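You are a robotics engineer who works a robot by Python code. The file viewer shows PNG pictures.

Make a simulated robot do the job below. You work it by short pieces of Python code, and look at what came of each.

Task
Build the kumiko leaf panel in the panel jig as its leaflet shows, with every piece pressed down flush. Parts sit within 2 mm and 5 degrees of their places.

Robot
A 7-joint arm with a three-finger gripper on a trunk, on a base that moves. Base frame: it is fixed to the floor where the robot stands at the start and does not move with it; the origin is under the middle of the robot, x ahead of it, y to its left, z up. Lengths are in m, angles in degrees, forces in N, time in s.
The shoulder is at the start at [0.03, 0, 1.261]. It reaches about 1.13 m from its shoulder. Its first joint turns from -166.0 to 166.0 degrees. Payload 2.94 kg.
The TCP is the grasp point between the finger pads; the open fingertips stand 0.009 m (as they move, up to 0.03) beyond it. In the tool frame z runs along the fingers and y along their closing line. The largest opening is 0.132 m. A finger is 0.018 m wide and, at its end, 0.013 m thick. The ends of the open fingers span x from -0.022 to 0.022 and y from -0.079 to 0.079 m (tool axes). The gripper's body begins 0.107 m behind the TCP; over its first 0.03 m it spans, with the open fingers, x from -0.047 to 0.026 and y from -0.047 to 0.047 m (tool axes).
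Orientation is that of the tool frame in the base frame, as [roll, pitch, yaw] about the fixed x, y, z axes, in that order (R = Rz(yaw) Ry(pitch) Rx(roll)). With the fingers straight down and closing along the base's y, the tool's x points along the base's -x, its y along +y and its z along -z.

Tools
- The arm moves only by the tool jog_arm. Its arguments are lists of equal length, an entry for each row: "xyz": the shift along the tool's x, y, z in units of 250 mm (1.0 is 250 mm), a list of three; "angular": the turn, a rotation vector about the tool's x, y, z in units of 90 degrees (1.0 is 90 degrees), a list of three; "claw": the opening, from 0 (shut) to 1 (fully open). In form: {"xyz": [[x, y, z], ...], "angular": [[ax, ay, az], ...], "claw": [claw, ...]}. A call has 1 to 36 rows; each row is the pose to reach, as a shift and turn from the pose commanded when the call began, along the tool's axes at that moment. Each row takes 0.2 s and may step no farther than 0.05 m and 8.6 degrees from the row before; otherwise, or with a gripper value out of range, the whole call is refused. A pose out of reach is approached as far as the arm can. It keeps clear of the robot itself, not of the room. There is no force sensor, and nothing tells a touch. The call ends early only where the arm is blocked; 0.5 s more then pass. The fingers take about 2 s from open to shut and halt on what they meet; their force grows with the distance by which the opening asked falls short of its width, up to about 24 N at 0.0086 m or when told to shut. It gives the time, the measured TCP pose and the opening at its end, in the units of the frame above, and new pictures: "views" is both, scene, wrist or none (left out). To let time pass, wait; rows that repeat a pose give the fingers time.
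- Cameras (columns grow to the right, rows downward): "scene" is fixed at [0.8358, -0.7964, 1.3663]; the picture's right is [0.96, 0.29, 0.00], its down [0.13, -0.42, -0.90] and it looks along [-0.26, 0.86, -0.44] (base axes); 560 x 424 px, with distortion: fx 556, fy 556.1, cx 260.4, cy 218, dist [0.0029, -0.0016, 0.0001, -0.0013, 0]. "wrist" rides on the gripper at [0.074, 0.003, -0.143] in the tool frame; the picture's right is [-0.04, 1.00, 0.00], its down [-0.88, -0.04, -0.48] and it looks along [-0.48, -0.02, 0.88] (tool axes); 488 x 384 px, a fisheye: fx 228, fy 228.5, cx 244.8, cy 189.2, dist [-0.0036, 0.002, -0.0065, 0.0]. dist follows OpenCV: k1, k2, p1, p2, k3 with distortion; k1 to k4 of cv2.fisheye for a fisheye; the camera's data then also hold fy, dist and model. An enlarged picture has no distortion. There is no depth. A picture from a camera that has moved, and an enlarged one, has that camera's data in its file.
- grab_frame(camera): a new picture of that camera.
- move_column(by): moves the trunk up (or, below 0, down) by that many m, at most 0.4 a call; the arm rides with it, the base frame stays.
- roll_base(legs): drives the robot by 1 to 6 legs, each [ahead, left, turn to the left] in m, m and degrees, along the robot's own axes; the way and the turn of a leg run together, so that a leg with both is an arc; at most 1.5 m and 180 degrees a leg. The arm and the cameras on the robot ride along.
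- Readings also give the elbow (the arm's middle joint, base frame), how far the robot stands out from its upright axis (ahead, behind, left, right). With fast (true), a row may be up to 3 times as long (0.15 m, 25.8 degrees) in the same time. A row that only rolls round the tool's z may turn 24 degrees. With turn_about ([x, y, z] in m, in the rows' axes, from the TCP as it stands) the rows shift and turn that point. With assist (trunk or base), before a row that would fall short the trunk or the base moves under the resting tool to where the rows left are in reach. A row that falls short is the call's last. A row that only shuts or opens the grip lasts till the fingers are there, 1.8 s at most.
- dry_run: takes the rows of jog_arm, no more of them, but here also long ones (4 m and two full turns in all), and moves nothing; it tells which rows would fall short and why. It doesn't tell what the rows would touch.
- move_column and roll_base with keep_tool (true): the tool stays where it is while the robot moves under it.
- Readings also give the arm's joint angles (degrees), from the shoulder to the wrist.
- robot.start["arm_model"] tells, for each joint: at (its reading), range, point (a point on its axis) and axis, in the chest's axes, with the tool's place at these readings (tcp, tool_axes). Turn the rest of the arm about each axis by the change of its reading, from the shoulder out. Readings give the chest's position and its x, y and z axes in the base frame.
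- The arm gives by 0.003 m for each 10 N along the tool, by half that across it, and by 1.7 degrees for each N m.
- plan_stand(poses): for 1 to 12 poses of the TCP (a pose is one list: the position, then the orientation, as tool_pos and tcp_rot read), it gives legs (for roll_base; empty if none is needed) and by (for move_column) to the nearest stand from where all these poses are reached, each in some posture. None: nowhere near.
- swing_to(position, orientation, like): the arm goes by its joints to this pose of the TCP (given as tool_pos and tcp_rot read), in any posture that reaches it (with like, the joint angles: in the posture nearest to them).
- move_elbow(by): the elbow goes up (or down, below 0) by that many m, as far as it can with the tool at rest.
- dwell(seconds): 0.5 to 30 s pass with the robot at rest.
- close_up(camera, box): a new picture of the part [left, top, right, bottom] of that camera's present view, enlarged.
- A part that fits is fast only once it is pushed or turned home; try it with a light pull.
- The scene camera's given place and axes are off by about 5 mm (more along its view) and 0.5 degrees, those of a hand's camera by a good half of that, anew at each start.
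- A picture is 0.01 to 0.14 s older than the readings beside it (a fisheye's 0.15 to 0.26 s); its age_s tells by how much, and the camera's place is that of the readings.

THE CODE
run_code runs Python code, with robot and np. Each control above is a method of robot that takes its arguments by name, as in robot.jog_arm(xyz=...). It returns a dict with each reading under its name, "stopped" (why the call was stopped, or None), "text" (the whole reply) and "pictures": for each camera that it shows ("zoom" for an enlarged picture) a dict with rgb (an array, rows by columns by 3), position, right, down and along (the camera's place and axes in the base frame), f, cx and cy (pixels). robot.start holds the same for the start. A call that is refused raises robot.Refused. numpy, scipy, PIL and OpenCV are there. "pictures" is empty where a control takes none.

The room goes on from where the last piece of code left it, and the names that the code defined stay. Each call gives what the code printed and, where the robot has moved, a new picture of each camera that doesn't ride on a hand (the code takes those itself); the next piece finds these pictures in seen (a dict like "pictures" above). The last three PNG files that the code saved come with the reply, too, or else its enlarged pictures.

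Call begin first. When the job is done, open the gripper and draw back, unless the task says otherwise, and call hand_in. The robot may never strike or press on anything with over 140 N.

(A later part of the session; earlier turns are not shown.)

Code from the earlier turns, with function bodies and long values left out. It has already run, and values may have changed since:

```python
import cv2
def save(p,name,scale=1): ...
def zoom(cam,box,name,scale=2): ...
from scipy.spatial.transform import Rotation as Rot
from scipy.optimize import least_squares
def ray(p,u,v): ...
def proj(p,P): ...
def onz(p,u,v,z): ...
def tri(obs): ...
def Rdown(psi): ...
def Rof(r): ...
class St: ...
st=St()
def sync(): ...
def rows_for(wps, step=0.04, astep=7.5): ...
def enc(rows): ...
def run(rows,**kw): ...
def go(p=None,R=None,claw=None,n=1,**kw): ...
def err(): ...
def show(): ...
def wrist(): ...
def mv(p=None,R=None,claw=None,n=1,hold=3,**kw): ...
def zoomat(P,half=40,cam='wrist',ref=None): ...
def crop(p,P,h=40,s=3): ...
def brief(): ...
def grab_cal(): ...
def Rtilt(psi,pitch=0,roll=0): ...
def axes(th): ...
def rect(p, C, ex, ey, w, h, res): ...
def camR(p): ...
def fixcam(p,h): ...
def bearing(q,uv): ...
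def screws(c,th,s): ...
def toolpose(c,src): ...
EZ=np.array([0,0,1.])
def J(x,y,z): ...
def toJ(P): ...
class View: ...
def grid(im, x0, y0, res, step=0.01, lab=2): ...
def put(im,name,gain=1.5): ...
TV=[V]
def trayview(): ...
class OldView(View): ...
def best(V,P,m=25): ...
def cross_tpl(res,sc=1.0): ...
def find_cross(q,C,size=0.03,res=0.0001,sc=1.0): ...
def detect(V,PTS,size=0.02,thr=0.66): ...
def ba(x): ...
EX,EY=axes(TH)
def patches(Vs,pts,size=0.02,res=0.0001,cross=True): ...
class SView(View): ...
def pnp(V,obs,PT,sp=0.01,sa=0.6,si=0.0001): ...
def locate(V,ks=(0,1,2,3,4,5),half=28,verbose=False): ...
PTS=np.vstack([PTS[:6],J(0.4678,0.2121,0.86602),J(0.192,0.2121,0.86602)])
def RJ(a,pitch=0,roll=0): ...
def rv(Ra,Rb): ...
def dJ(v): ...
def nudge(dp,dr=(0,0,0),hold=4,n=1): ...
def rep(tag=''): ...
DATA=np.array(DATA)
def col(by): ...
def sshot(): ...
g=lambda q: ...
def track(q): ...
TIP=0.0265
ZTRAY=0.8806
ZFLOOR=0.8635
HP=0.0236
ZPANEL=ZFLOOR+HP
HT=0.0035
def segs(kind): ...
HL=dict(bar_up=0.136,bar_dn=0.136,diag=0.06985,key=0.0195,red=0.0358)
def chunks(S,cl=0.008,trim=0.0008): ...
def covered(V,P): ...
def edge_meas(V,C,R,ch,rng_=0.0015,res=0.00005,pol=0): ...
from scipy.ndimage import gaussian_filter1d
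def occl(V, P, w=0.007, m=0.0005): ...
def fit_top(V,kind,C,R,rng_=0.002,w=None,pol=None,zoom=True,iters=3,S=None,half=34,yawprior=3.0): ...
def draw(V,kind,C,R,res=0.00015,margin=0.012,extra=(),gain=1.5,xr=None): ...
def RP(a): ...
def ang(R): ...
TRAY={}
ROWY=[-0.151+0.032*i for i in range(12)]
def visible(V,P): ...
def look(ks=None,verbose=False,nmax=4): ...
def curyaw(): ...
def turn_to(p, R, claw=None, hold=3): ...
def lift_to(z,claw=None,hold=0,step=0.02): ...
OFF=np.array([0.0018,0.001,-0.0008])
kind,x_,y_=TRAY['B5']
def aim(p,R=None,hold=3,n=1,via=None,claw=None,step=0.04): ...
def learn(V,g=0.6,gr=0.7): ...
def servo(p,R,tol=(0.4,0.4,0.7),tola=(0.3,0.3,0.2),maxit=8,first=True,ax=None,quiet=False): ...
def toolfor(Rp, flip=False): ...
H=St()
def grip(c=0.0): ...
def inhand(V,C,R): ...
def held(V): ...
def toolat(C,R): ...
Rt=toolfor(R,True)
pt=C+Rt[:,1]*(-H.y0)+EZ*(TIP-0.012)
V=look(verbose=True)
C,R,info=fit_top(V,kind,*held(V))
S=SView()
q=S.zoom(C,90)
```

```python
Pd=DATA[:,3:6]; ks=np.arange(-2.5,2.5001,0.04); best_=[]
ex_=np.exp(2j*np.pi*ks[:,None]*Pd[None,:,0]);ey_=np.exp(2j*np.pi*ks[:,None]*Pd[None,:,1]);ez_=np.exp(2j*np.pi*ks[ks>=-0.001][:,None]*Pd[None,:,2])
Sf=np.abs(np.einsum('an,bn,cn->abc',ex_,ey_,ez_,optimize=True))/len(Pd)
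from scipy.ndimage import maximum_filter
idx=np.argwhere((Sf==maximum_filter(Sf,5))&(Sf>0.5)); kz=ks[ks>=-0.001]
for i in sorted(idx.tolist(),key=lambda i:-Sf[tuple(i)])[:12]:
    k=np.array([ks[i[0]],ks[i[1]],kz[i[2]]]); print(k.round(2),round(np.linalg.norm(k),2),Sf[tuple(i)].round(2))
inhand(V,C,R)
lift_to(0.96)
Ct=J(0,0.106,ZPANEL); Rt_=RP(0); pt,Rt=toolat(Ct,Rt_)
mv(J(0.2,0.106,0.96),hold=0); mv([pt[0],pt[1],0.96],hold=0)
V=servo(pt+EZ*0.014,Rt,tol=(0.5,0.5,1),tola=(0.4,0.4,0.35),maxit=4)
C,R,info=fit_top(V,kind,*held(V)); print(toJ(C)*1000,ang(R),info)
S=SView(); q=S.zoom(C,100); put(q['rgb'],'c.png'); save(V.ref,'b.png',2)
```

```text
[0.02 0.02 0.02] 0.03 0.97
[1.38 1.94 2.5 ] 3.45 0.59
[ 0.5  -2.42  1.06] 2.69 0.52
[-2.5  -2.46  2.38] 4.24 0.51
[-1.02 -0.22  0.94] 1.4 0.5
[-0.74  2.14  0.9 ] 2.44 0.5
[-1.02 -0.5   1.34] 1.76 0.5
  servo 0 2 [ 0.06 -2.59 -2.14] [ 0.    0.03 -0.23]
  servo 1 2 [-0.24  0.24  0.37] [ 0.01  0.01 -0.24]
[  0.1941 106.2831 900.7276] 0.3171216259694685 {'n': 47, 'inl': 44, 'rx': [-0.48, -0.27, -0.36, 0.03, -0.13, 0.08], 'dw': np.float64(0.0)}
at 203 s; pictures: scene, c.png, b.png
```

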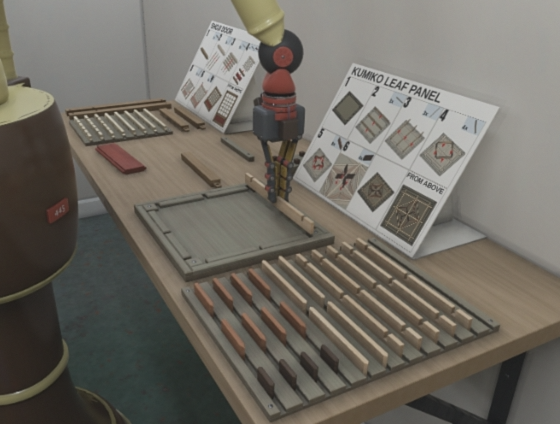

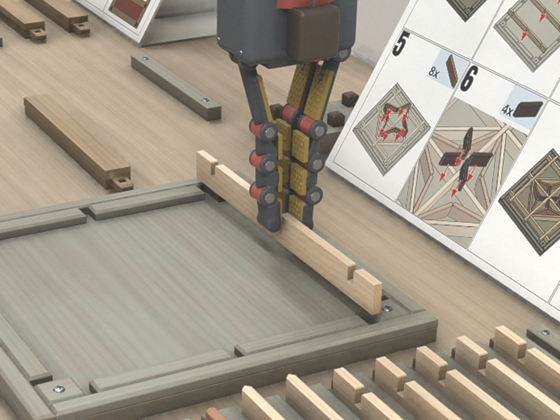

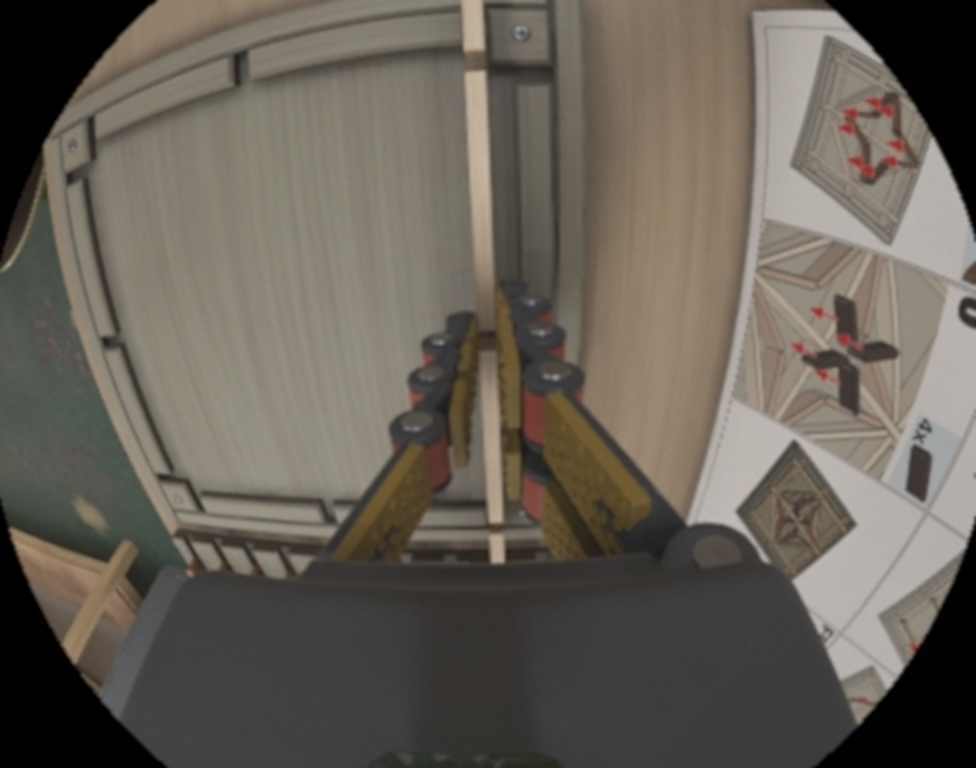

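```python
def status(V,Ct,Rp,fit=None):
    C,R=held(V); s='tool-held err %s tilt/yaw %s'%(np.round(Rp.T@(C-Ct)*1000,2),np.round(Rp.T@rv(R,Rp),2))
    s+=' load %s'%np.round(Rp.T@(st.p-st.off-V.tp)*1000,1)
    if fit:
        C2,R2,info=fit_top(V,fit,C,R); s+=' | fit %s yaw %.2f inl %d/%d'%(np.round(Rp.T@(C2-Ct)*1000,2),(Rp.T@rv(R2,Rp))[2],info['inl'],info['n'])
    print(s,'scr',V.ok)
for dz in (0.008,0.003,-0.001):
    aim(pt+EZ*dz,n=3); V=look(); status(V,Ct,Rt_)
status(V,Ct,Rt_,kind)
S=SView(); q=S.zoom(Ct,100); put(q['rgb'],'c.png')
```

```text
tool-held err [-0.28  0.26  7.58] tilt/yaw [-0.08 -0.    0.25] load [ 0.3 -0.3  0.4] scr 2
tool-held err [-0.09  0.8   3.12] tilt/yaw [-0.1  -0.33  0.1 ] load [ 0.2 -0.8 -0.1] scr 2
tool-held err [-0.19  0.76 -0.55] tilt/yaw [-0.31  0.22  0.05] load [ 0.1 -0.8 -0.4] scr 2
tool-held err [-0.19  0.76 -0.55] tilt/yaw [-0.31  0.22  0.05] load [ 0.1 -0.8 -0.4] | fit [ 0.33  0.84 -0.55] yaw 0.02 inl 44/48 scr 2
at 207 s; pictures: scene, c.png
```

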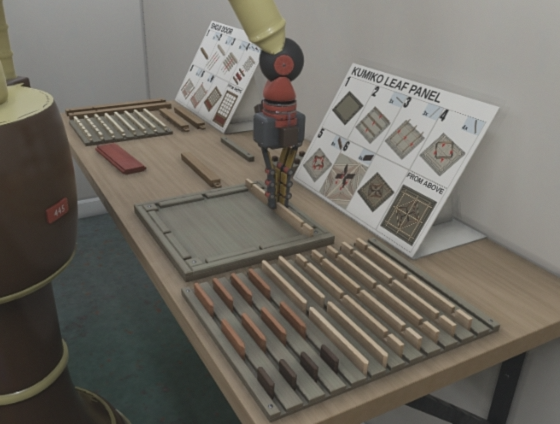

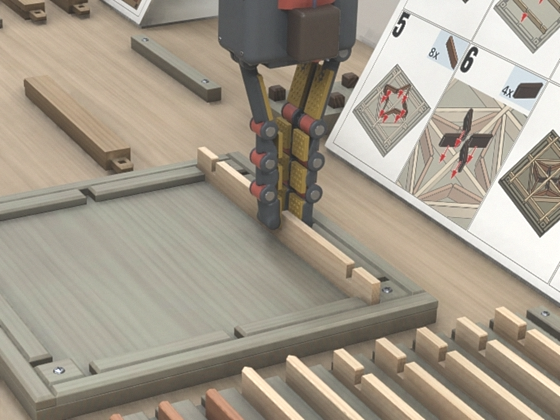

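```python
def release(c=0.14):
    go(claw=c); mv(hold=1)
def fit3(Vs,kind,C,R,rng_=0.0012,iters=3,S=None,keep=None,prior=(0.005,0.005,0.005,2,2)):
    C=np.array(C,float);R=R.copy(); ch0=chunks(segs(kind) if S is None else S); CH=[]
    pol=0 if kind in('key','red') else 1
    if keep: ch0=[c for c in ch0 if keep(c)]
    for V in Vs:
        ch=ch0
        if not isinstance(V,SView): ch=[c for c in ch if not any(occl(V,C+R[:,:2]@(c[0]+k*c[1]*c[3]/2),V.r['gripper_width']) for k in(-1,1))]
        for c in ch:
            P=C+R[:,:2]@c[0]
            if best(V,P,30) is None and (best(V,P,10) is None or proj(V.ref,P)[0][1]>14): V.zoom(P,34 if not isinstance(V,SView) else 46)
        CH.append(ch)
    for it in range(iters):
        A=[];y=[];wt=[]
        for V,ch in zip(Vs,CH):
            M=edge_meas(V,C,R,ch,rng_ if it==0 else 0.0006,pol=pol)
            for (c,t,n,l),(m,g) in zip(ch,M):
                if g<0.5: continue
                d=R.T@(C+R[:,:2]@c-V.o); k=(d[:2]@n)/(-d[2])
                A.append([n[0],n[1],k,c[0]*n[1]-c[1]*n[0],-k*c[0]]); y.append(m); wt.append(np.sqrt(min(l,0.006)/0.006)*(0.6 if isinstance(V,SView) else 1))
        A=np.array(A);y=np.array(y);wt=np.array(wt); pr=np.array([prior[0],prior[1],prior[2],np.radians(prior[3]),np.radians(prior[4])])
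        f=lambda x: np.r_[(A@x-y)*wt/0.00008,x/pr]
        s=least_squares(f,np.zeros(5),loss='soft_l1',x_scale=1e-4); s=least_squares(f,s.x,loss='cauchy',x_scale=1e-4)
        C=C+R@s.x[:3]; R=R@Rot.from_rotvec([0,s.x[4],s.x[3]]).as_matrix()
    r=(A@s.x-y)*1000
    return C,R,dict(n=len(r),inl=int((abs(r)<0.2).sum()))
def pose_str(C,R): return '%s yaw %.2f pitch %.2f'%(np.round(toJ(C)*1000,2),ang(R),np.degrees(np.arcsin(R[2,0])))
release(); lift_to(0.96,step=0.01); mv(J(0,0.05,0.98),hold=4)
V=look(verbose=True); S=SView()
C,R,info=fit3([V,S],'bar_up',Ct,Rt_); print(pose_str(C,R),info)
put(np.vstack([draw(V,'bar_up',C,R,res=0.0002),draw(S,'bar_up',C,R,res=0.0002)]),'a.png',1)
C,R,info=fit3([TV[0],TV[1],TV[3],S],'bar_up',J(0.33,ROWY[9],ZTRAY),RP(0)); print(pose_str(C,R),info)
```

```text
screws [0, 1, 2, 7] corr [-0.33  0.31  0.03] [ 0.01 -0.01  0.01] maxres 0.08
[ -0.45 106.26 887.02] yaw -0.01 pitch -0.00 {'n': 111, 'inl': 110}
[330.23 136.82 881.15] yaw -0.11 pitch 0.17 {'n': 254, 'inl': 229}
at 212 s; pictures: scene, a.png
```

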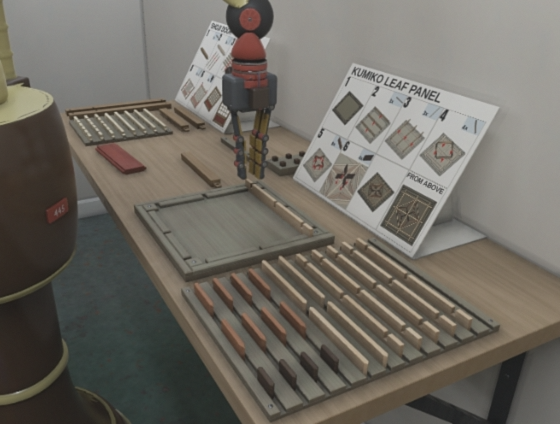

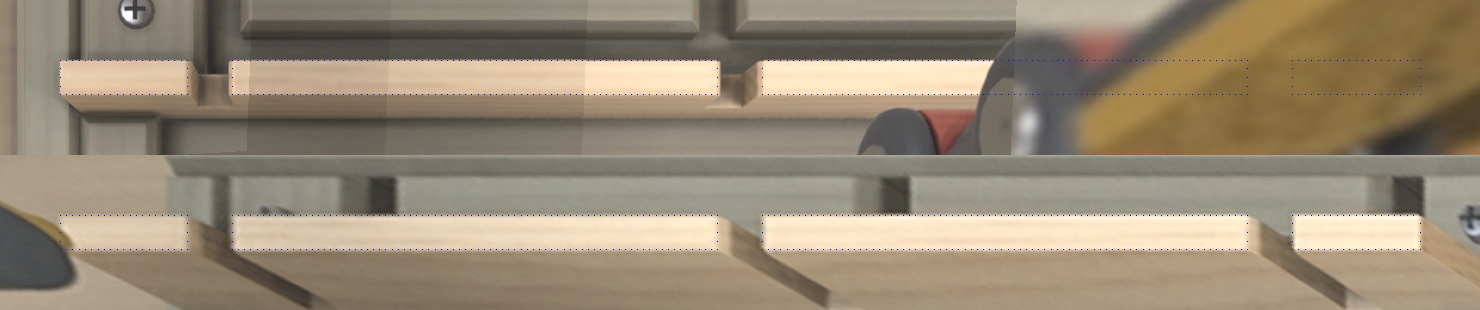

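```python
ZTRAY=0.8810; ZPANEL=0.8870; H.y0=-0.00012; ZS=0.965
def travel(p,R,claw=None,z=ZS):
    if st.p[2]<z-0.002: lift_to(z)
    turn_to(np.array([p[0],p[1],z])+st.off*[1,1,0],st.roff@R,claw,hold=0)
def pick(kind,C,R,depth,flip,dx=0.0,open_=0.14,tolx=1.0):
    Rt=toolfor(R,flip); tgt=lambda C,R: C+R[:,0]*dx+toolfor(R,flip)[:,1]*(-H.y0)+EZ*(TIP-depth)
    pt=tgt(C,R); travel(pt,Rt,open_)
    V=servo(pt+EZ*(depth+0.006),Rt,tol=(2,2,2),tola=(0.6,0.5,0.6),maxit=3)
    C,R,info=fit_top(V,kind,C,R); print(' found',pose_str(C,R),info['inl'],info['n']); pt=tgt(C,R); Rt=toolfor(R,flip)
    assert info['inl']>0.6*info['n']
    V=servo(pt,Rt,tol=(tolx,0.8,0.7),tola=(0.6,0.5,0.6),maxit=4)
    w=grip(); print(' width',w); assert 0.005<w<0.009
    V=look(); C,R,info=fit_top(V,kind,C,R); inhand(V,C,R); H.kind=kind
    lift_to(st.p[2]+0.03,step=0.01,hold=3); V=look(); C,R,info=fit_top(V,kind,*held(V)); t0=H.t.copy(); inhand(V,C,R)
    print(' in hand',np.round(H.t*1000,2),'moved',np.round((H.t-t0)*1000,2),np.round(np.degrees(Rot.from_matrix(H.R@toolfor(np.eye(3),flip)).as_rotvec()),2),info['inl'],info['n'],info['rx'],'w',st.last['gripper_width'])
    return V
def place_lower(y):
    Ct=J(0,y,ZPANEL); Rp=RP(0); pt,Rt=toolat(Ct,Rp); travel(pt,Rt)
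    V=servo(pt+EZ*0.012,Rt,tol=(0.5,0.5,1),tola=(0.4,0.4,0.35),maxit=5)
    for dz in (0.003,-0.001):
        aim(pt+EZ*dz,n=4); V=look(); status(V,Ct,Rp)
        assert (held(V)[0]-Ct)[2]<dz+0.0018
    release(); lift_to(0.93,step=0.01)
kind,x_,y_=TRAY['B4']; V=pick(kind,J(x_,y_,ZTRAY),RP(0),0.012,True); place_lower(0.0)
kind,x_,y_=TRAY['B3']; V=pick(kind,J(x_,y_,ZTRAY),RP(0),0.012,True); place_lower(-0.106)
lift_to(0.96); mv(J(0,-0.05,1.0),hold=4,claw=0.0)
V=look(verbose=True); S=SView()
for y in (0.106,0,-0.106):
    C,R,info=fit3([V,S],'bar_up',J(0,y,ZPANEL),RP(0)); print(pose_str(C,R),info)
q=S.zoom(J(0,0,0.88),110); put(q['rgb'],'c.png')
```

```text
servo 0 1 [-1.19  2.75 -1.3 ] [ 0.11 -0.13  0.02]
  servo 1 1 [ 0.46 -0.39 -0.24] [ 0.09 -0.14  0.06]
 found [330.15 168.56 881.  ] yaw -0.02 pitch 0.00 64 67
  servo 0 1 [-0.1  -0.1   0.61] [ 0.15 -0.13  0.02]
 width 0.0069
 in hand [ 1.39 -0.07 13.48] moved [-0.1   0.02  0.  ] [-0.24  0.12 -0.06] 42 45 [-0.17, -0.56, -0.39, 0.11, 0.08, -0.04] w 0.0069
  servo 0 4 [0.77 0.92 0.81] [-0.1  -0.07 -0.02]
  servo 1 4 [-0.76 -0.73  0.71] [-0.04 -0.05 -0.03]
  servo 2 4 [-1.19 -0.04  1.02] [-0.05 -0.03 -0.01]
  servo 3 4 [-0.82 -0.53  0.64] [-0.04 -0.03 -0.02]
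  servo 4 4 [-0.19 -1.3   0.57] [-0.05 -0.03 -0.01]
tool-held err [-0.55 -0.38  3.68] tilt/yaw [ 0.17 -0.05 -0.01] load [ 0.6  0.4 -0.7] scr 4
tool-held err [-0.49 -0.45  0.42] tilt/yaw [ 0.24 -0.05 -0.  ] load [ 0.5  0.5 -1.4] scr 4
  servo 0 2 [1.67 1.5  0.34] [-0.01  0.05  0.11]
 found [329.98 137.02 881.  ] yaw -0.04 pitch 0.00 61 68
  servo 0 1 [-0.19 -0.21 -0.11] [-0.05  0.02  0.05]
 width 0.0069
 in hand [-0.89 -0.18 15.01] moved [-0.01 -0.09  0.  ] [-0.07 -0.02 -0.11] 42 46 [-0.08, -0.4, -0.51, 0.11, 0.02, -0.03] w 0.0069
  servo 0 2 [-2.14 -4.12  2.09] [-0.04 -0.02 -0.01]
  servo 1 2 [-0.34  0.69 -0.95] [-0.04 -0.04  0.01]
  servo 2 2 [ 0.29  0.18 -1.43] [ 0.02  0.03 -0.01]
  servo 3 2 [ 0.17  0.55 -1.48] [ 0.02  0.02 -0.  ]
  servo 4 2 [ 0.35  0.89 -0.76] [-0.01 -0.   -0.01]
tool-held err [ 0.03 -0.24  2.59] tilt/yaw [-0.    0.02 -0.02] load [-0.   0.2  0.4] scr 2
tool-held err [-0.17  0.21  0.36] tilt/yaw [ 0.01  0.36 -0.01] load [ 0.1 -0.2 -1.4] scr 2
screws [0, 1, 2, 3] corr [ 0.29 -0.28 -0.02] [-0.03  0.02 -0.02] maxres 0.07
[ -0.38 106.21 887.06] yaw 0.01 pitch -0.01 {'n': 136, 'inl': 133}
[ -0.45  -0.39 886.82] yaw 0.02 pitch 0.00 {'n': 120, 'inl': 115}
[   0.35 -105.89  886.89] yaw -0.02 pitch -0.02 {'n': 121, 'inl': 120}
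at 266 s; pictures: scene, c.png
```

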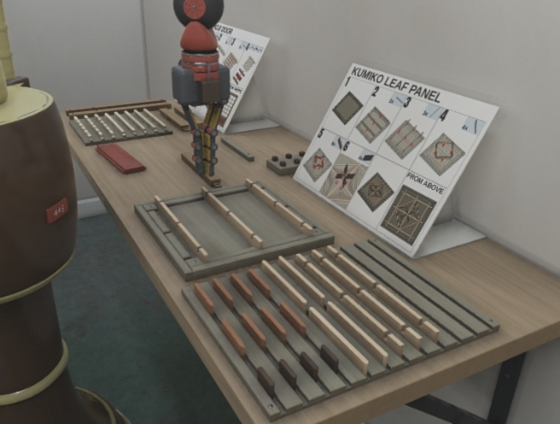

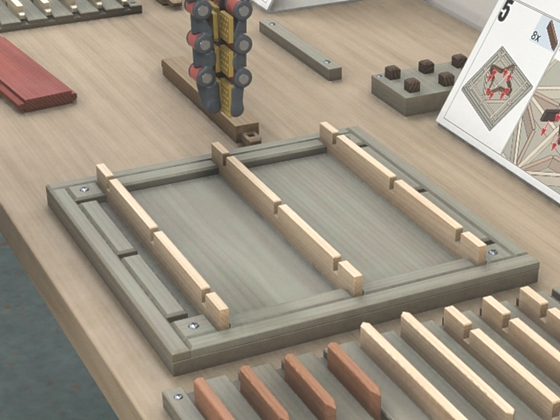

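```python
GX=0.1715; ZT=0.8514
mv(J(GX,-0.089,1.0),RJ(0),hold=3,claw=0.2); show()
RH_up=np.stack([EZ,EX,EY],1); RH_dn=np.stack([-EZ,-EX,EY],1)
def roll(R,a): return R@Rot.from_euler('z',a,degrees=True).as_matrix()
zc=ZT+0.0118
for sgn in (1,-1):
    wps=[(J(GX,-0.27,1.0),RJ(0),0.2),(J(GX,-0.27,0.98),RH_dn,0.2),(J(GX,-0.27,zc),RH_dn,0.2),(J(GX,-0.22,zc),RH_dn,0.2),(J(GX,-0.22,zc+0.06),RH_dn,0.2),(J(GX,-0.22,zc+0.06),roll(RH_dn,sgn*90),0.2),(J(GX,-0.22,zc+0.06),roll(RH_dn,sgn*180),0.2),(J(GX,-0.22,zc),RH_up,0.2),(J(GX,-0.27,zc),RH_up,0.2),(J(GX,-0.27,0.98),RH_up,0.2)]
    print(sgn,robot.dry_run(**enc(wps))['text'])
V=look(verbose=True); V.cover([J(GX,y,0.86) for y in (-0.18,-0.1,0)],50)
put(grid(V.rect(J(0.17,-0.08,ZT),EX,EY,0.2,0.26,0.0003),0.17,-0.08,0.0003),'a.png'); save(V.ref,'b.png',2)
```

```text
t 269.4 pos [0.5486, -0.05, 1.0019] rot [180.0, -0.1, -135.4] w 0.026 err mm [-3.72 -1.31  1.9 ] deg [-0.07  0.07  0.08] J [5.6, 15.0, 37.8, 95.1, -0.1, 32.0, -50.1]
1 would fall short: row 7, 8, 9, 10 (row 7: joint 3, 7 at its end (1 is at the shoulder); short by 0.001 m and 165.0 degrees; another posture of the arm reaches the last pose; with assist the robot looks for a place from which the rows are in reach)
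-1 would fall short: row 6, 7, 8, 9, 10 (row 6: joint 3, 7 at its end (1 is at the shoulder); short by 0.002 m and 92.0 degrees; another posture of the arm reaches the last pose; with assist the robot looks for a place from which the rows are in reach)
screws [0, 1, 4, 5] corr [ 0.58  0.12 -0.43] [ 0.08  0.04 -0.01] maxres 0.05
at 269 s; pictures: scene, a.png, b.png
```

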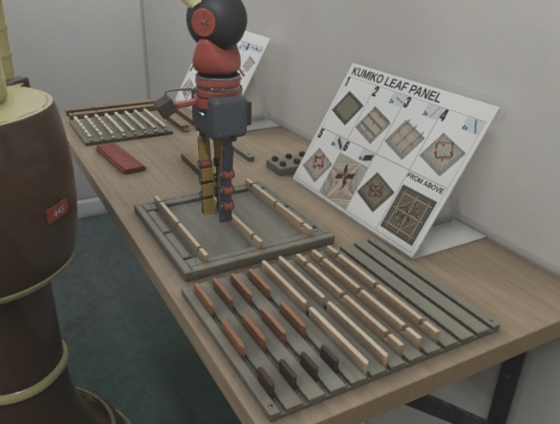

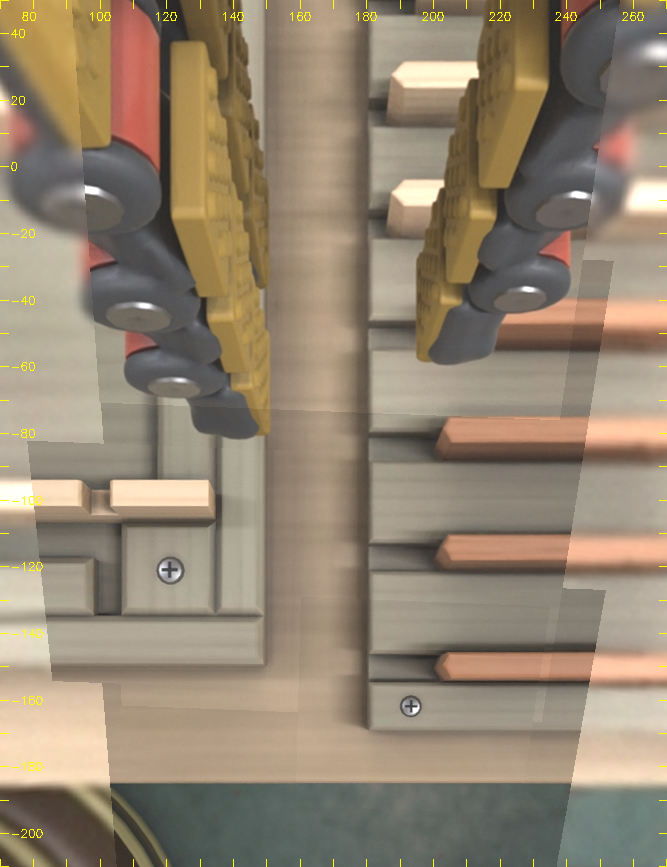

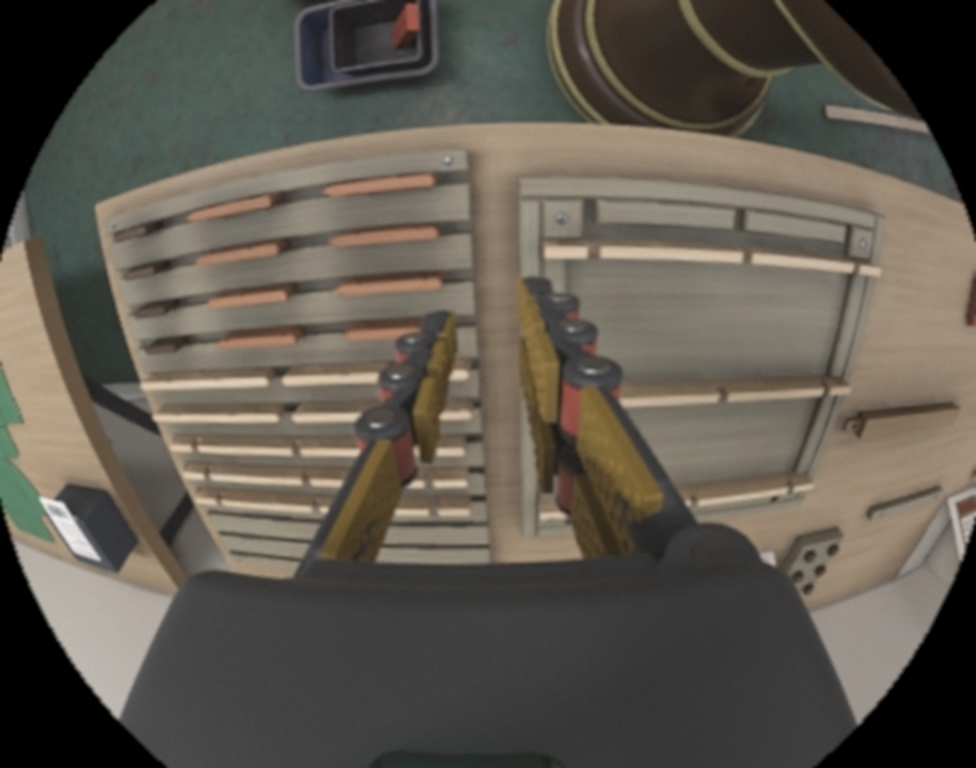

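```python
mv(J(GX,-0.27,1.02),hold=0); mv(J(GX,-0.27,1.0),RH_dn,hold=3); print(st.last['text'])
for sgn in (1,-1):
    print(sgn,robot.dry_run(**enc([(st.p,roll(st.R,sgn*a),0.2) for a in (45,90,135,179)]))['text'])
print(robot.dry_run(**enc([(J(GX,-0.27,zc),st.R,0.2),(J(GX,-0.22,zc),st.R,0.2)]))['text'])
save(wrist(),'b.png',2)
```

```text
time: 275.5
tool_pos: [0.4222, -0.1756, 1.0017]
tcp_rot: [-138.4, 89.9, -93.9]
gripper_width: 0.026
joint angles: [61.3, 26.1, 72.6, 73.0, 74.3, 92.2, -172.3]
elbow: [0.1766, -0.2767, 1.4107]
joints allow a turn about the tool's z of: [350.0, 0.0]
trunk travel left (down, up): [-0.345, 0.195]
robot x, y, heading: [-0.0012, -0.0001, -0.0]
stands out: [0.461, 0.292, 0.27, 0.428]
chest position: [0.0029, -0.0023, 1.2792]
chest axes: [[1.0, 0.0, -0.0027], [0.0, 1.0, 0.0022], [0.0027, -0.0022, 1.0]]
1 every row is in reach
-1 would fall short: row 1, 2, 3, 4 (row 1: joint 3, 7 at its end (1 is at the shoulder); short by 0.001 m and 36.0 degrees; another posture of the arm reaches the last pose; with assist the robot looks for a place from which the rows are in reach)
every row is in reach
at 275 s; pictures: scene, b.png
```

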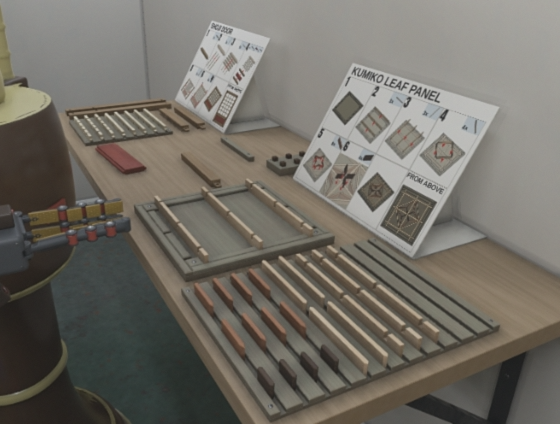

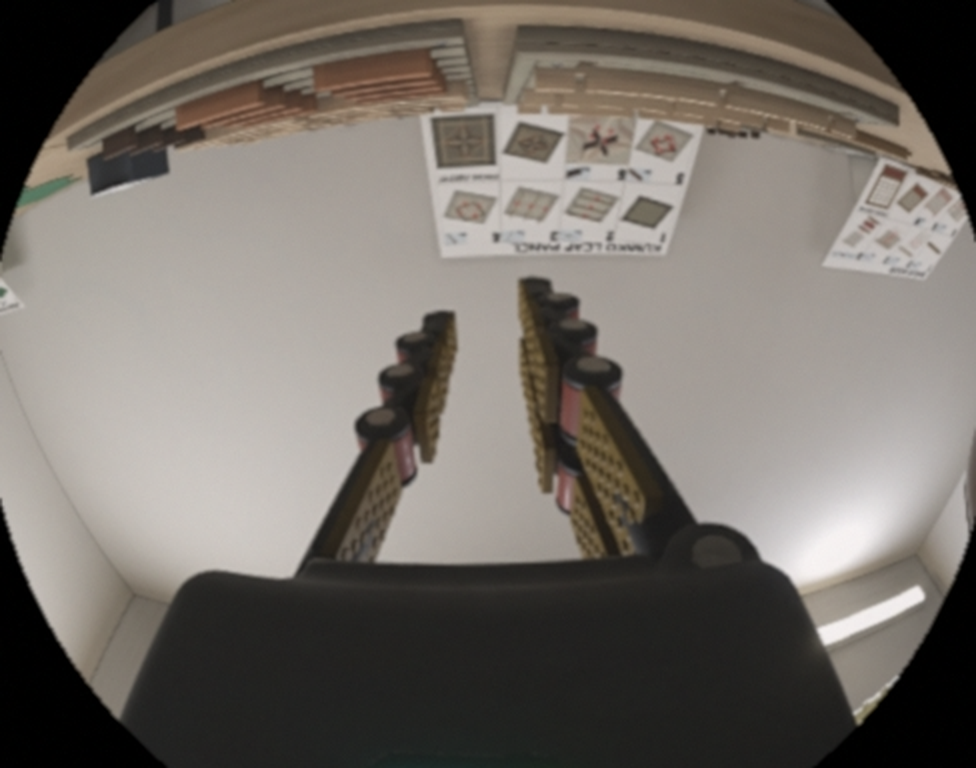

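```python
mv(None,roll(RH_dn,30),hold=1)
r=robot.move_column(by=-0.14,keep_tool=True); st.last=r; print(r['text']); show()
mv(J(GX,-0.27,0.93),RH_dn,hold=3); show()
mv(J(GX,-0.27,zc),RH_dn,hold=3); show(); print(st.last['text'])
save(wrist(),'a.png',2)
mv(J(GX,-0.27,zc+0.05),hold=0); mv(None,roll(RH_dn,90),hold=0,astep=20); mv(None,RH_up,hold=3,astep=20); show()
mv(J(GX,-0.27,zc),hold=3); show()
V=look(verbose=True); print(toJ(V.tp),dJ(rv(V.tR,RH_up))); save(V.ref,'b.png',2)
```

```text
time: 278.8
tool_pos: [0.4221, -0.1782, 1.0022]
tcp_rot: [90.2, 60.0, 134.6]
gripper_width: 0.026
joint angles: [61.4, 28.3, 67.9, 76.9, 74.2, 91.8, -143.7]
elbow: [0.1838, -0.2865, 1.4075]
out of reach, approached as far as the arm can: row 1
trunk travel left (down, up): [-0.342, 0.198]
robot x, y, heading: [-0.0012, -0.0001, -0.0]
stands out: [0.462, 0.292, 0.27, 0.427]
chest position: [0.0025, -0.0031, 1.2778]
chest axes: [[1.0, 0.0, -0.0027], [0.0, 1.0, 0.0023], [0.0027, -0.0023, 1.0]]
t 278.8 pos [0.4221, -0.1782, 1.0022] rot [90.2, 60.0, 134.6] w 0.026 err mm [-1.15 -2.61  2.2 ] deg [-0.07  0.07 -0.09] J [61.4, 28.3, 67.9, 76.9, 74.2, 91.8, -143.7]
t 280.8 pos [0.4213, -0.1792, 0.9306] rot [128.3, 90.0, 172.7] w 0.026 err mm [-1.95 -3.61  0.6 ] deg [ 0.    0.   -0.12] J [61.5, 33.8, 76.5, 62.2, 74.2, 92.0, -172.9]
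t 282.0 pos [0.4196, -0.1786, 0.8648] rot [117.6, 89.9, 162.1] w 0.026 err mm [-3.65 -3.01  1.6 ] deg [ 0.03  0.1  -0.02] J [61.7, 43.1, 76.9, 53.5, 74.0, 91.7, -173.9]
time: 282.0
tool_pos: [0.4196, -0.1786, 0.8648]
tcp_rot: [117.6, 89.9, 162.1]
gripper_width: 0.026
joint angles: [61.7, 43.1, 76.9, 53.5, 74.0, 91.7, -173.9]
elbow: [0.1843, -0.2884, 1.2695]
joints allow a turn about the tool's z of: [360.0, 0.0]
trunk travel left (down, up): [-0.332, 0.208]
robot x, y, heading: [-0.0012, -0.0001, -0.0]
stands out: [0.459, 0.292, 0.27, 0.428]
chest position: [0.0033, -0.0022, 1.2574]
chest axes: [[1.0, 0.0, -0.0028], [0.0, 1.0, 0.0025], [0.0028, -0.0025, 1.0]]
t 286.1 pos [0.4218, -0.1772, 0.9154] rot [107.9, -89.9, 116.6] w 0.026 err mm [-1.45 -1.61  2.2 ] deg [-0.09 -0.04 -0.02] J [61.4, 47.7, 52.8, 80.2, 74.1, 89.8, -1.0]
t 287.4 pos [0.4213, -0.1805, 0.8629] rot [156.2, -89.9, 68.4] w 0.026 err mm [-1.95 -4.91 -0.3 ] deg [-0.09  0.04  0.08] J [61.6, 55.6, 52.1, 73.8, 73.9, 89.6, -1.7]
no screws
[ 0.1732 -0.2748  0.8637] [-0.0152 -0.032   0.0665]
at 287 s; pictures: scene, a.png, b.png
```

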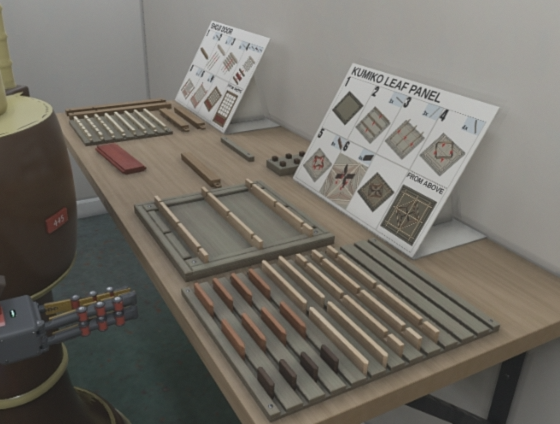

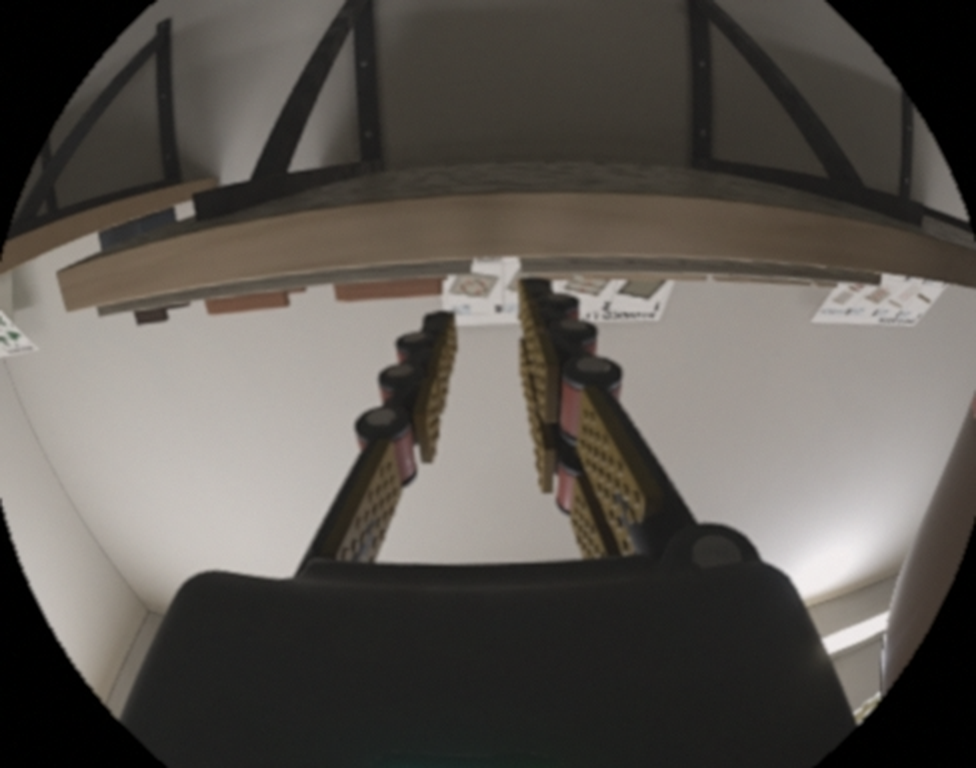

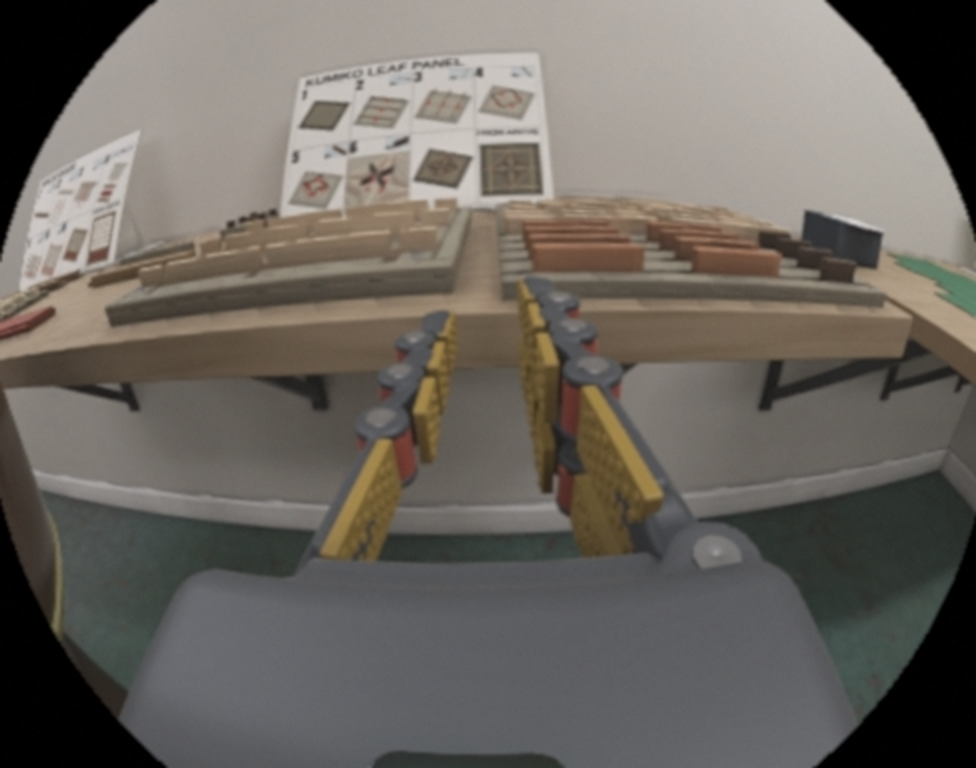

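```python
GX=0.1725; GY=-0.085; HP=0.0235; zc=ZT+HP/2
def from_level():
    mv(J(GX,-0.27,1.0),hold=0); mv(None,RJ(180),hold=0); mv(J(GX,-0.12,1.0),hold=1)
def stand_in_gap():
    Ct=J(GX,GY,ZT+HP); Rp=RP(90); pt,Rt=toolat(Ct,Rp); travel(pt,Rt)
    V=servo(pt+EZ*0.026,Rt,tol=(1.5,0.8,1.5),tola=(0.5,0.4,0.4),maxit=4)
    aim(pt+EZ*0.004,n=3); V=look(); status(V,Ct,Rp); learn(V,0.5,0)
    aim(pt-EZ*0.0006,n=2); V=look(); status(V,Ct,Rp)
    release(0.10); aim(pt+EZ*0.02,n=3,hold=0); lift_to(0.98,hold=3)
    V=look(); S=SView(); C,R,info=fit3([V,S],'bar_up',Ct,Rp); print('standing',pose_str(C,R),info)
    return C,R,V,S
from_level(); show()
kind,x_,y_=TRAY['B2']; V=pick(kind,J(x_,y_,ZTRAY),RP(0),0.008,True)
Cg,Rg,V,S=stand_in_gap(); show()
q=S.zoom(Cg,110); put(q['rgb'],'c.png')
```

```text
t 294.0 pos [0.5309, -0.074, 1.0059] rot [179.8, 0.1, 44.5] w 0.026 err mm [-0.01 -2.86  5.9 ] deg [-0.21 -0.07 -0.02] J [8.5, 22.1, 17.1, 110.8, 0.0, 29.7, 127.1]
  servo 0 2 [-1.69 -2.52 -1.53] [0.06 0.23 0.16]
  servo 1 2 [0.34 1.51 0.03] [0.04 0.17 0.16]
 found [330.35 104.84 881.  ] yaw -0.04 pitch 0.00 60 67
  servo 0 2 [ 1.83 -0.48 -0.23] [0.05 0.22 0.14]
  servo 1 2 [-0.75  1.42  0.71] [0.07 0.21 0.14]
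  servo 2 2 [-0.06  0.71  0.25] [0.07 0.24 0.13]
 width 0.0067
 in hand [ 1.01 -0.03 18.35] moved [-0.11  0.    0.  ] [-0.4  0.2 -0.1] 37 40 [-0.34, -0.76, -0.21, -0.04, 0.04] w 0.0067
  servo 0 2 [-1.4   1.19 -1.36] [0.15 0.32 0.19]
  servo 1 2 [ 0.38 -1.5   1.03] [0.11 0.29 0.16]
  servo 2 3 [-0.54 -1.22  1.38] [0.01 0.24 0.2 ]
  servo 3 2 [ 0.48 -0.09 -0.51] [0.12 0.3  0.18]
tool-held err [-0.65  0.32  3.7 ] tilt/yaw [-0.17  0.29 -0.19] load [ 0.6 -0.4  0.3] scr 2
tool-held err [ 0.86 -0.04  0.08] tilt/yaw [-0.15  0.18 -0.18] load [-0.9 -0.  -0.7] scr 2
standing [173.16 -83.53 875.13] yaw 89.81 pitch 0.05 {'n': 136, 'inl': 136}
t 321.2 pos [0.5581, -0.0455, 0.9835] rot [-179.4, -0.1, -135.8] w 0.0131 err mm [ 0.18 -2.48  3.5 ] deg [-0.3   0.22 -0.25] J [4.9, 24.2, 22.3, 104.0, -0.6, 28.9, -48.6]
at 321 s; pictures: scene, c.png
```

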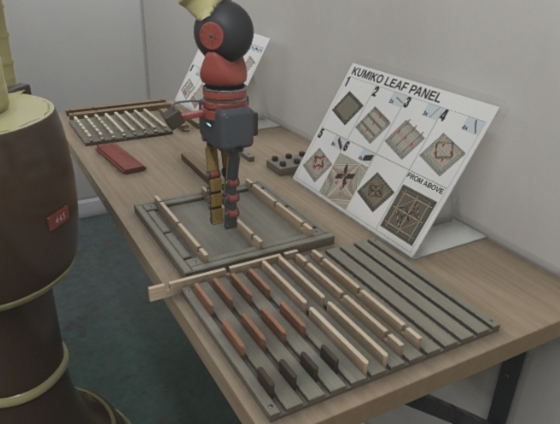

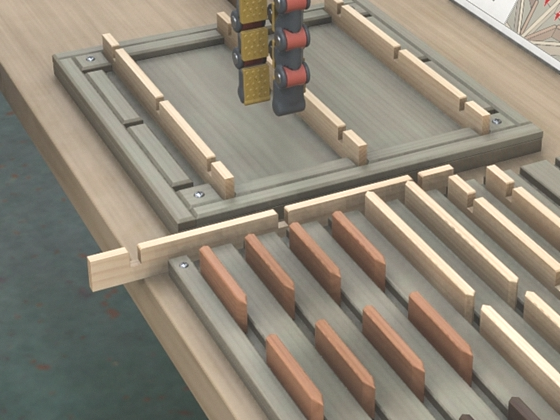

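```python
def rlook():
    V=View(); V.ok=0; return V
def rservo(p,R,n=3,tol=0.8):
    for i in range(n):
        aim(p,R if i==0 else None); V=rlook(); e=dJ(V.tp-p)*1000; learn(V,0.8,0); print('  rservo',np.round(e,2),np.round(dJ(rv(V.tR,R)),2),st.last['joint angles'][6])
        if np.abs(e).max()<tol: break
    return V
def level_approach(Cg,Rg):
    E=Cg-Rg[:,0]*0.136-EZ*HP/2   # centre of the front end face
    st.roff=np.eye(3)
    mv(J(GX,-0.28,1.0),RJ(0),claw=0.2,hold=0); mv(J(GX,-0.28,0.98),RH_dn,hold=0); mv(J(GX,-0.28,0.9),hold=0)
    V=rservo(E-EY*0.045,RH_dn)
    V=rservo(E-EY*0.003,RH_dn,n=3)
    return V,E
V,E=level_approach(Cg,Rg); S=SView(); q=S.zoom(E,46); put(q['rgb'],'a.png'); q=V.zoom(E,50); put(q['rgb'],'b.png',2.5)
print(toJ(E),toJ(V.tp))
```

```text
rservo [-0.1   0.1   1.02] [-0.02  0.07  0.21] -173.9
  rservo [-0.1   0.73  0.68] [-0.03  0.14  0.06] -173.9
  rservo [-1.73 -0.37  0.06] [-0.04  0.04  0.04] -173.9
  rservo [ 1.44  0.03 -0.14] [-0.    0.01  0.03] -173.6
  rservo [-0.54  0.36 -0.82] [-0.08  0.17 -0.03] -173.9
[ 0.1727 -0.2195  0.8633] [ 0.1722 -0.2222  0.8624]
at 333 s; pictures: scene, a.png, b.png
```

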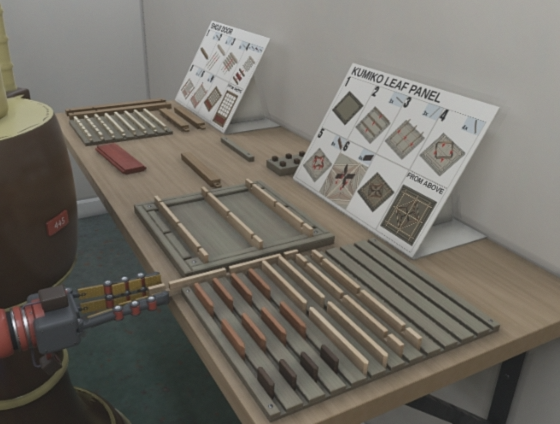

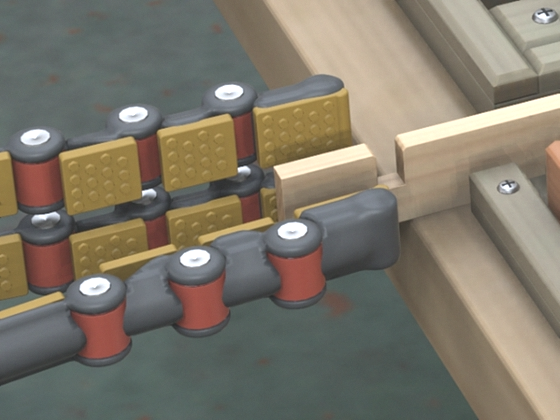

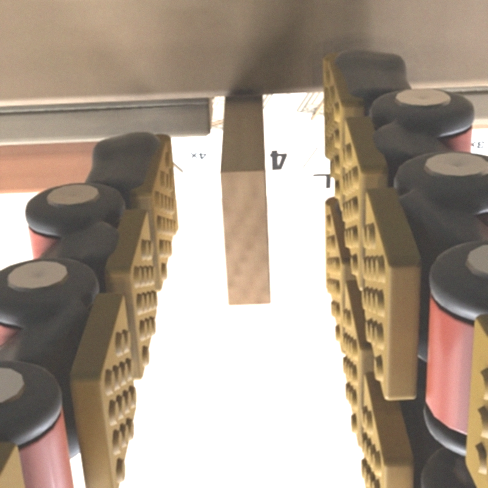

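```python
def level_flip(Cg,Rg):
    w=grip(); print('width',w); assert 0.005<w<0.009
    V=rlook()
    Rf=Rg@np.diag([1.,-1,-1]); Cf=Cg-EZ*HP     # the face that will be on top
    inhand(V,Cf,Rf); H.kind='bar_dn'
    nudge(EZ*0.05,n=6,hold=2)
    R0=st.R.copy(); mv(None,roll(R0,90),hold=0,astep=12); mv(None,roll(R0,180),hold=4,astep=12); show()
    V=rlook(); S=SView(); C,R=held(V); print('pred',pose_str(C,R))
    return V,S,C,R
V,S,C,R=level_flip(Cg,Rg)
q=S.zoom(C,120); put(q['rgb'],'a.png')
C2,R2,info=fit3([V,S],'bar_dn',C,R,rng_=0.003,iters=4); print(pose_str(C2,R2),info)
put(np.vstack([draw(V,'bar_dn',C2,R2,res=0.0002),draw(S,'bar_dn',C2,R2,res=0.0002)]),'b.png',1)
```

```text
width 0.0065
t 341.2 pos [0.4586, -0.1433, 0.913] rot [45.2, -89.7, 179.4] w 0.0065 err mm [-0.83 -2.38  3.02] deg [-0.   -0.3   0.08] J [54.7, 47.7, 51.9, 82.6, 80.9, 89.9, -2.6]
pred [172.54 -83.47 924.9 ] yaw 90.25 pitch 0.09
[172.95 -83.92 926.06] yaw 90.40 pitch 0.17 {'n': 124, 'inl': 110}
at 341 s; pictures: scene, a.png, b.png
```

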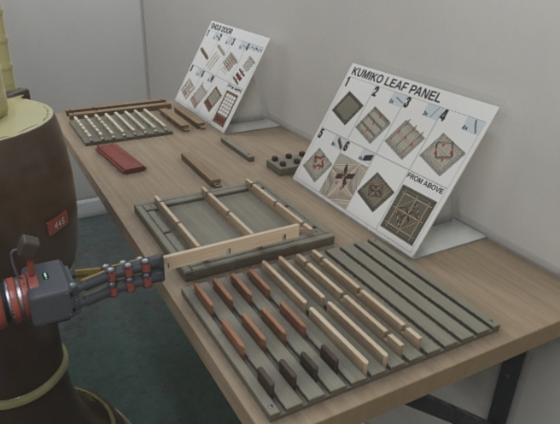

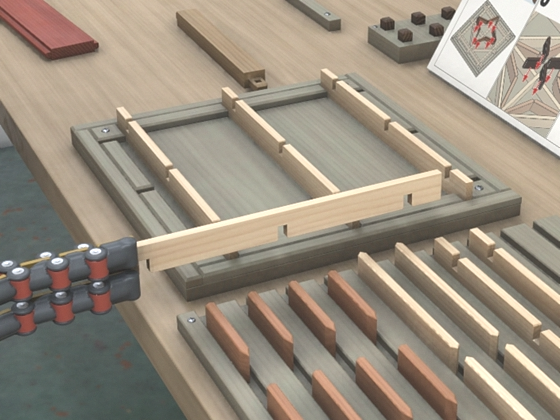

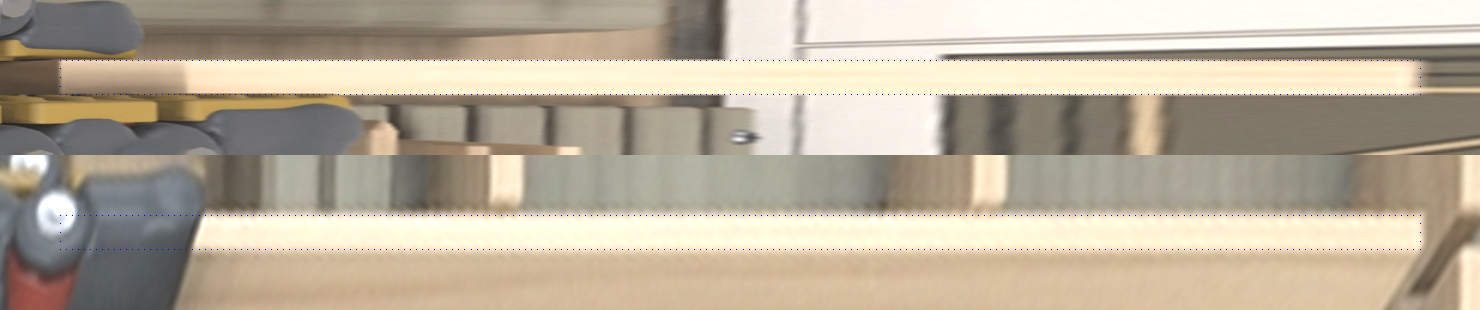

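```python
def level_place(V,C2,R2):
    inhand(V,C2,R2); learn(V,1.0,1.0)
    Ct=J(GX,GY+0.001,ZT+HP); Rp=RP(90); pt,Rt=toolat(Ct,Rp)
    aim(pt+EZ*0.020,Rt,n=3); V=rlook(); learn(V,0.7,0); status(V,Ct,Rp)
    aim(pt+EZ*0.005,n=3); V=rlook(); S=SView(); C,R,info=fit3([V,S],'bar_dn',*held(V),rng_=0.002); print(pose_str(C,R),info)
    assert abs(toJ(C)[0]-GX)<0.0025
    d=Ct-C; nudge(d-EZ*0.0005,n=3); V=rlook(); status(V,Ct,Rp)
    release(0.16); nudge(-EY*0.05,n=4,hold=0)
    mv(J(GX,-0.28,1.0),hold=0); mv(None,RJ(180),hold=0); st.roff=np.eye(3); st.off=np.array([0.001,0.002,-0.002])
    turn_to(J(GX,GY,0.98),RJ(0),0.10)
    V=look(); S=SView(); learn(V,1,1); C,R,info=fit3([V,S],'bar_dn',Ct,Rp,rng_=0.002); print('standing',pose_str(C,R),info)
    return C,R,V,S
Cg,Rg,V,S=level_place(V,C2,R2); show()
q=S.zoom(Cg,110); put(q['rgb'],'a.png')
put(np.vstack([draw(V,'bar_dn',Cg,Rg,res=0.0002),draw(S,'bar_dn',Cg,Rg,res=0.0002)]),'b.png',1)
```

```text
tool-held err [-0.91  0.48 16.55] tilt/yaw [ 0.05  0.21 -0.13] load [ 0.3 -0.2  0.9] scr 0
[173.09 -94.27 881.67] yaw 89.88 pitch -0.12 {'n': 122, 'inl': 109}
tool-held err [10.01  1.04 -1.1 ] tilt/yaw [-0.08 -0.06  0.01] load [ 0.2 -0.4 -1. ] scr 0
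standing [171.1 -84.  875.2] yaw 90.04 pitch 0.03 {'n': 132, 'inl': 132}
t 359.6 pos [0.5529, -0.0511, 0.9823] rot [-179.7, -0.4, -135.5] w 0.0132 err mm [-2.97 -4.5   2.3 ] deg [-0.49  0.07 -0.01] J [5.3, 25.2, 20.0, 105.7, -0.8, 29.0, -49.1]
at 360 s; pictures: scene, a.png, b.png
```

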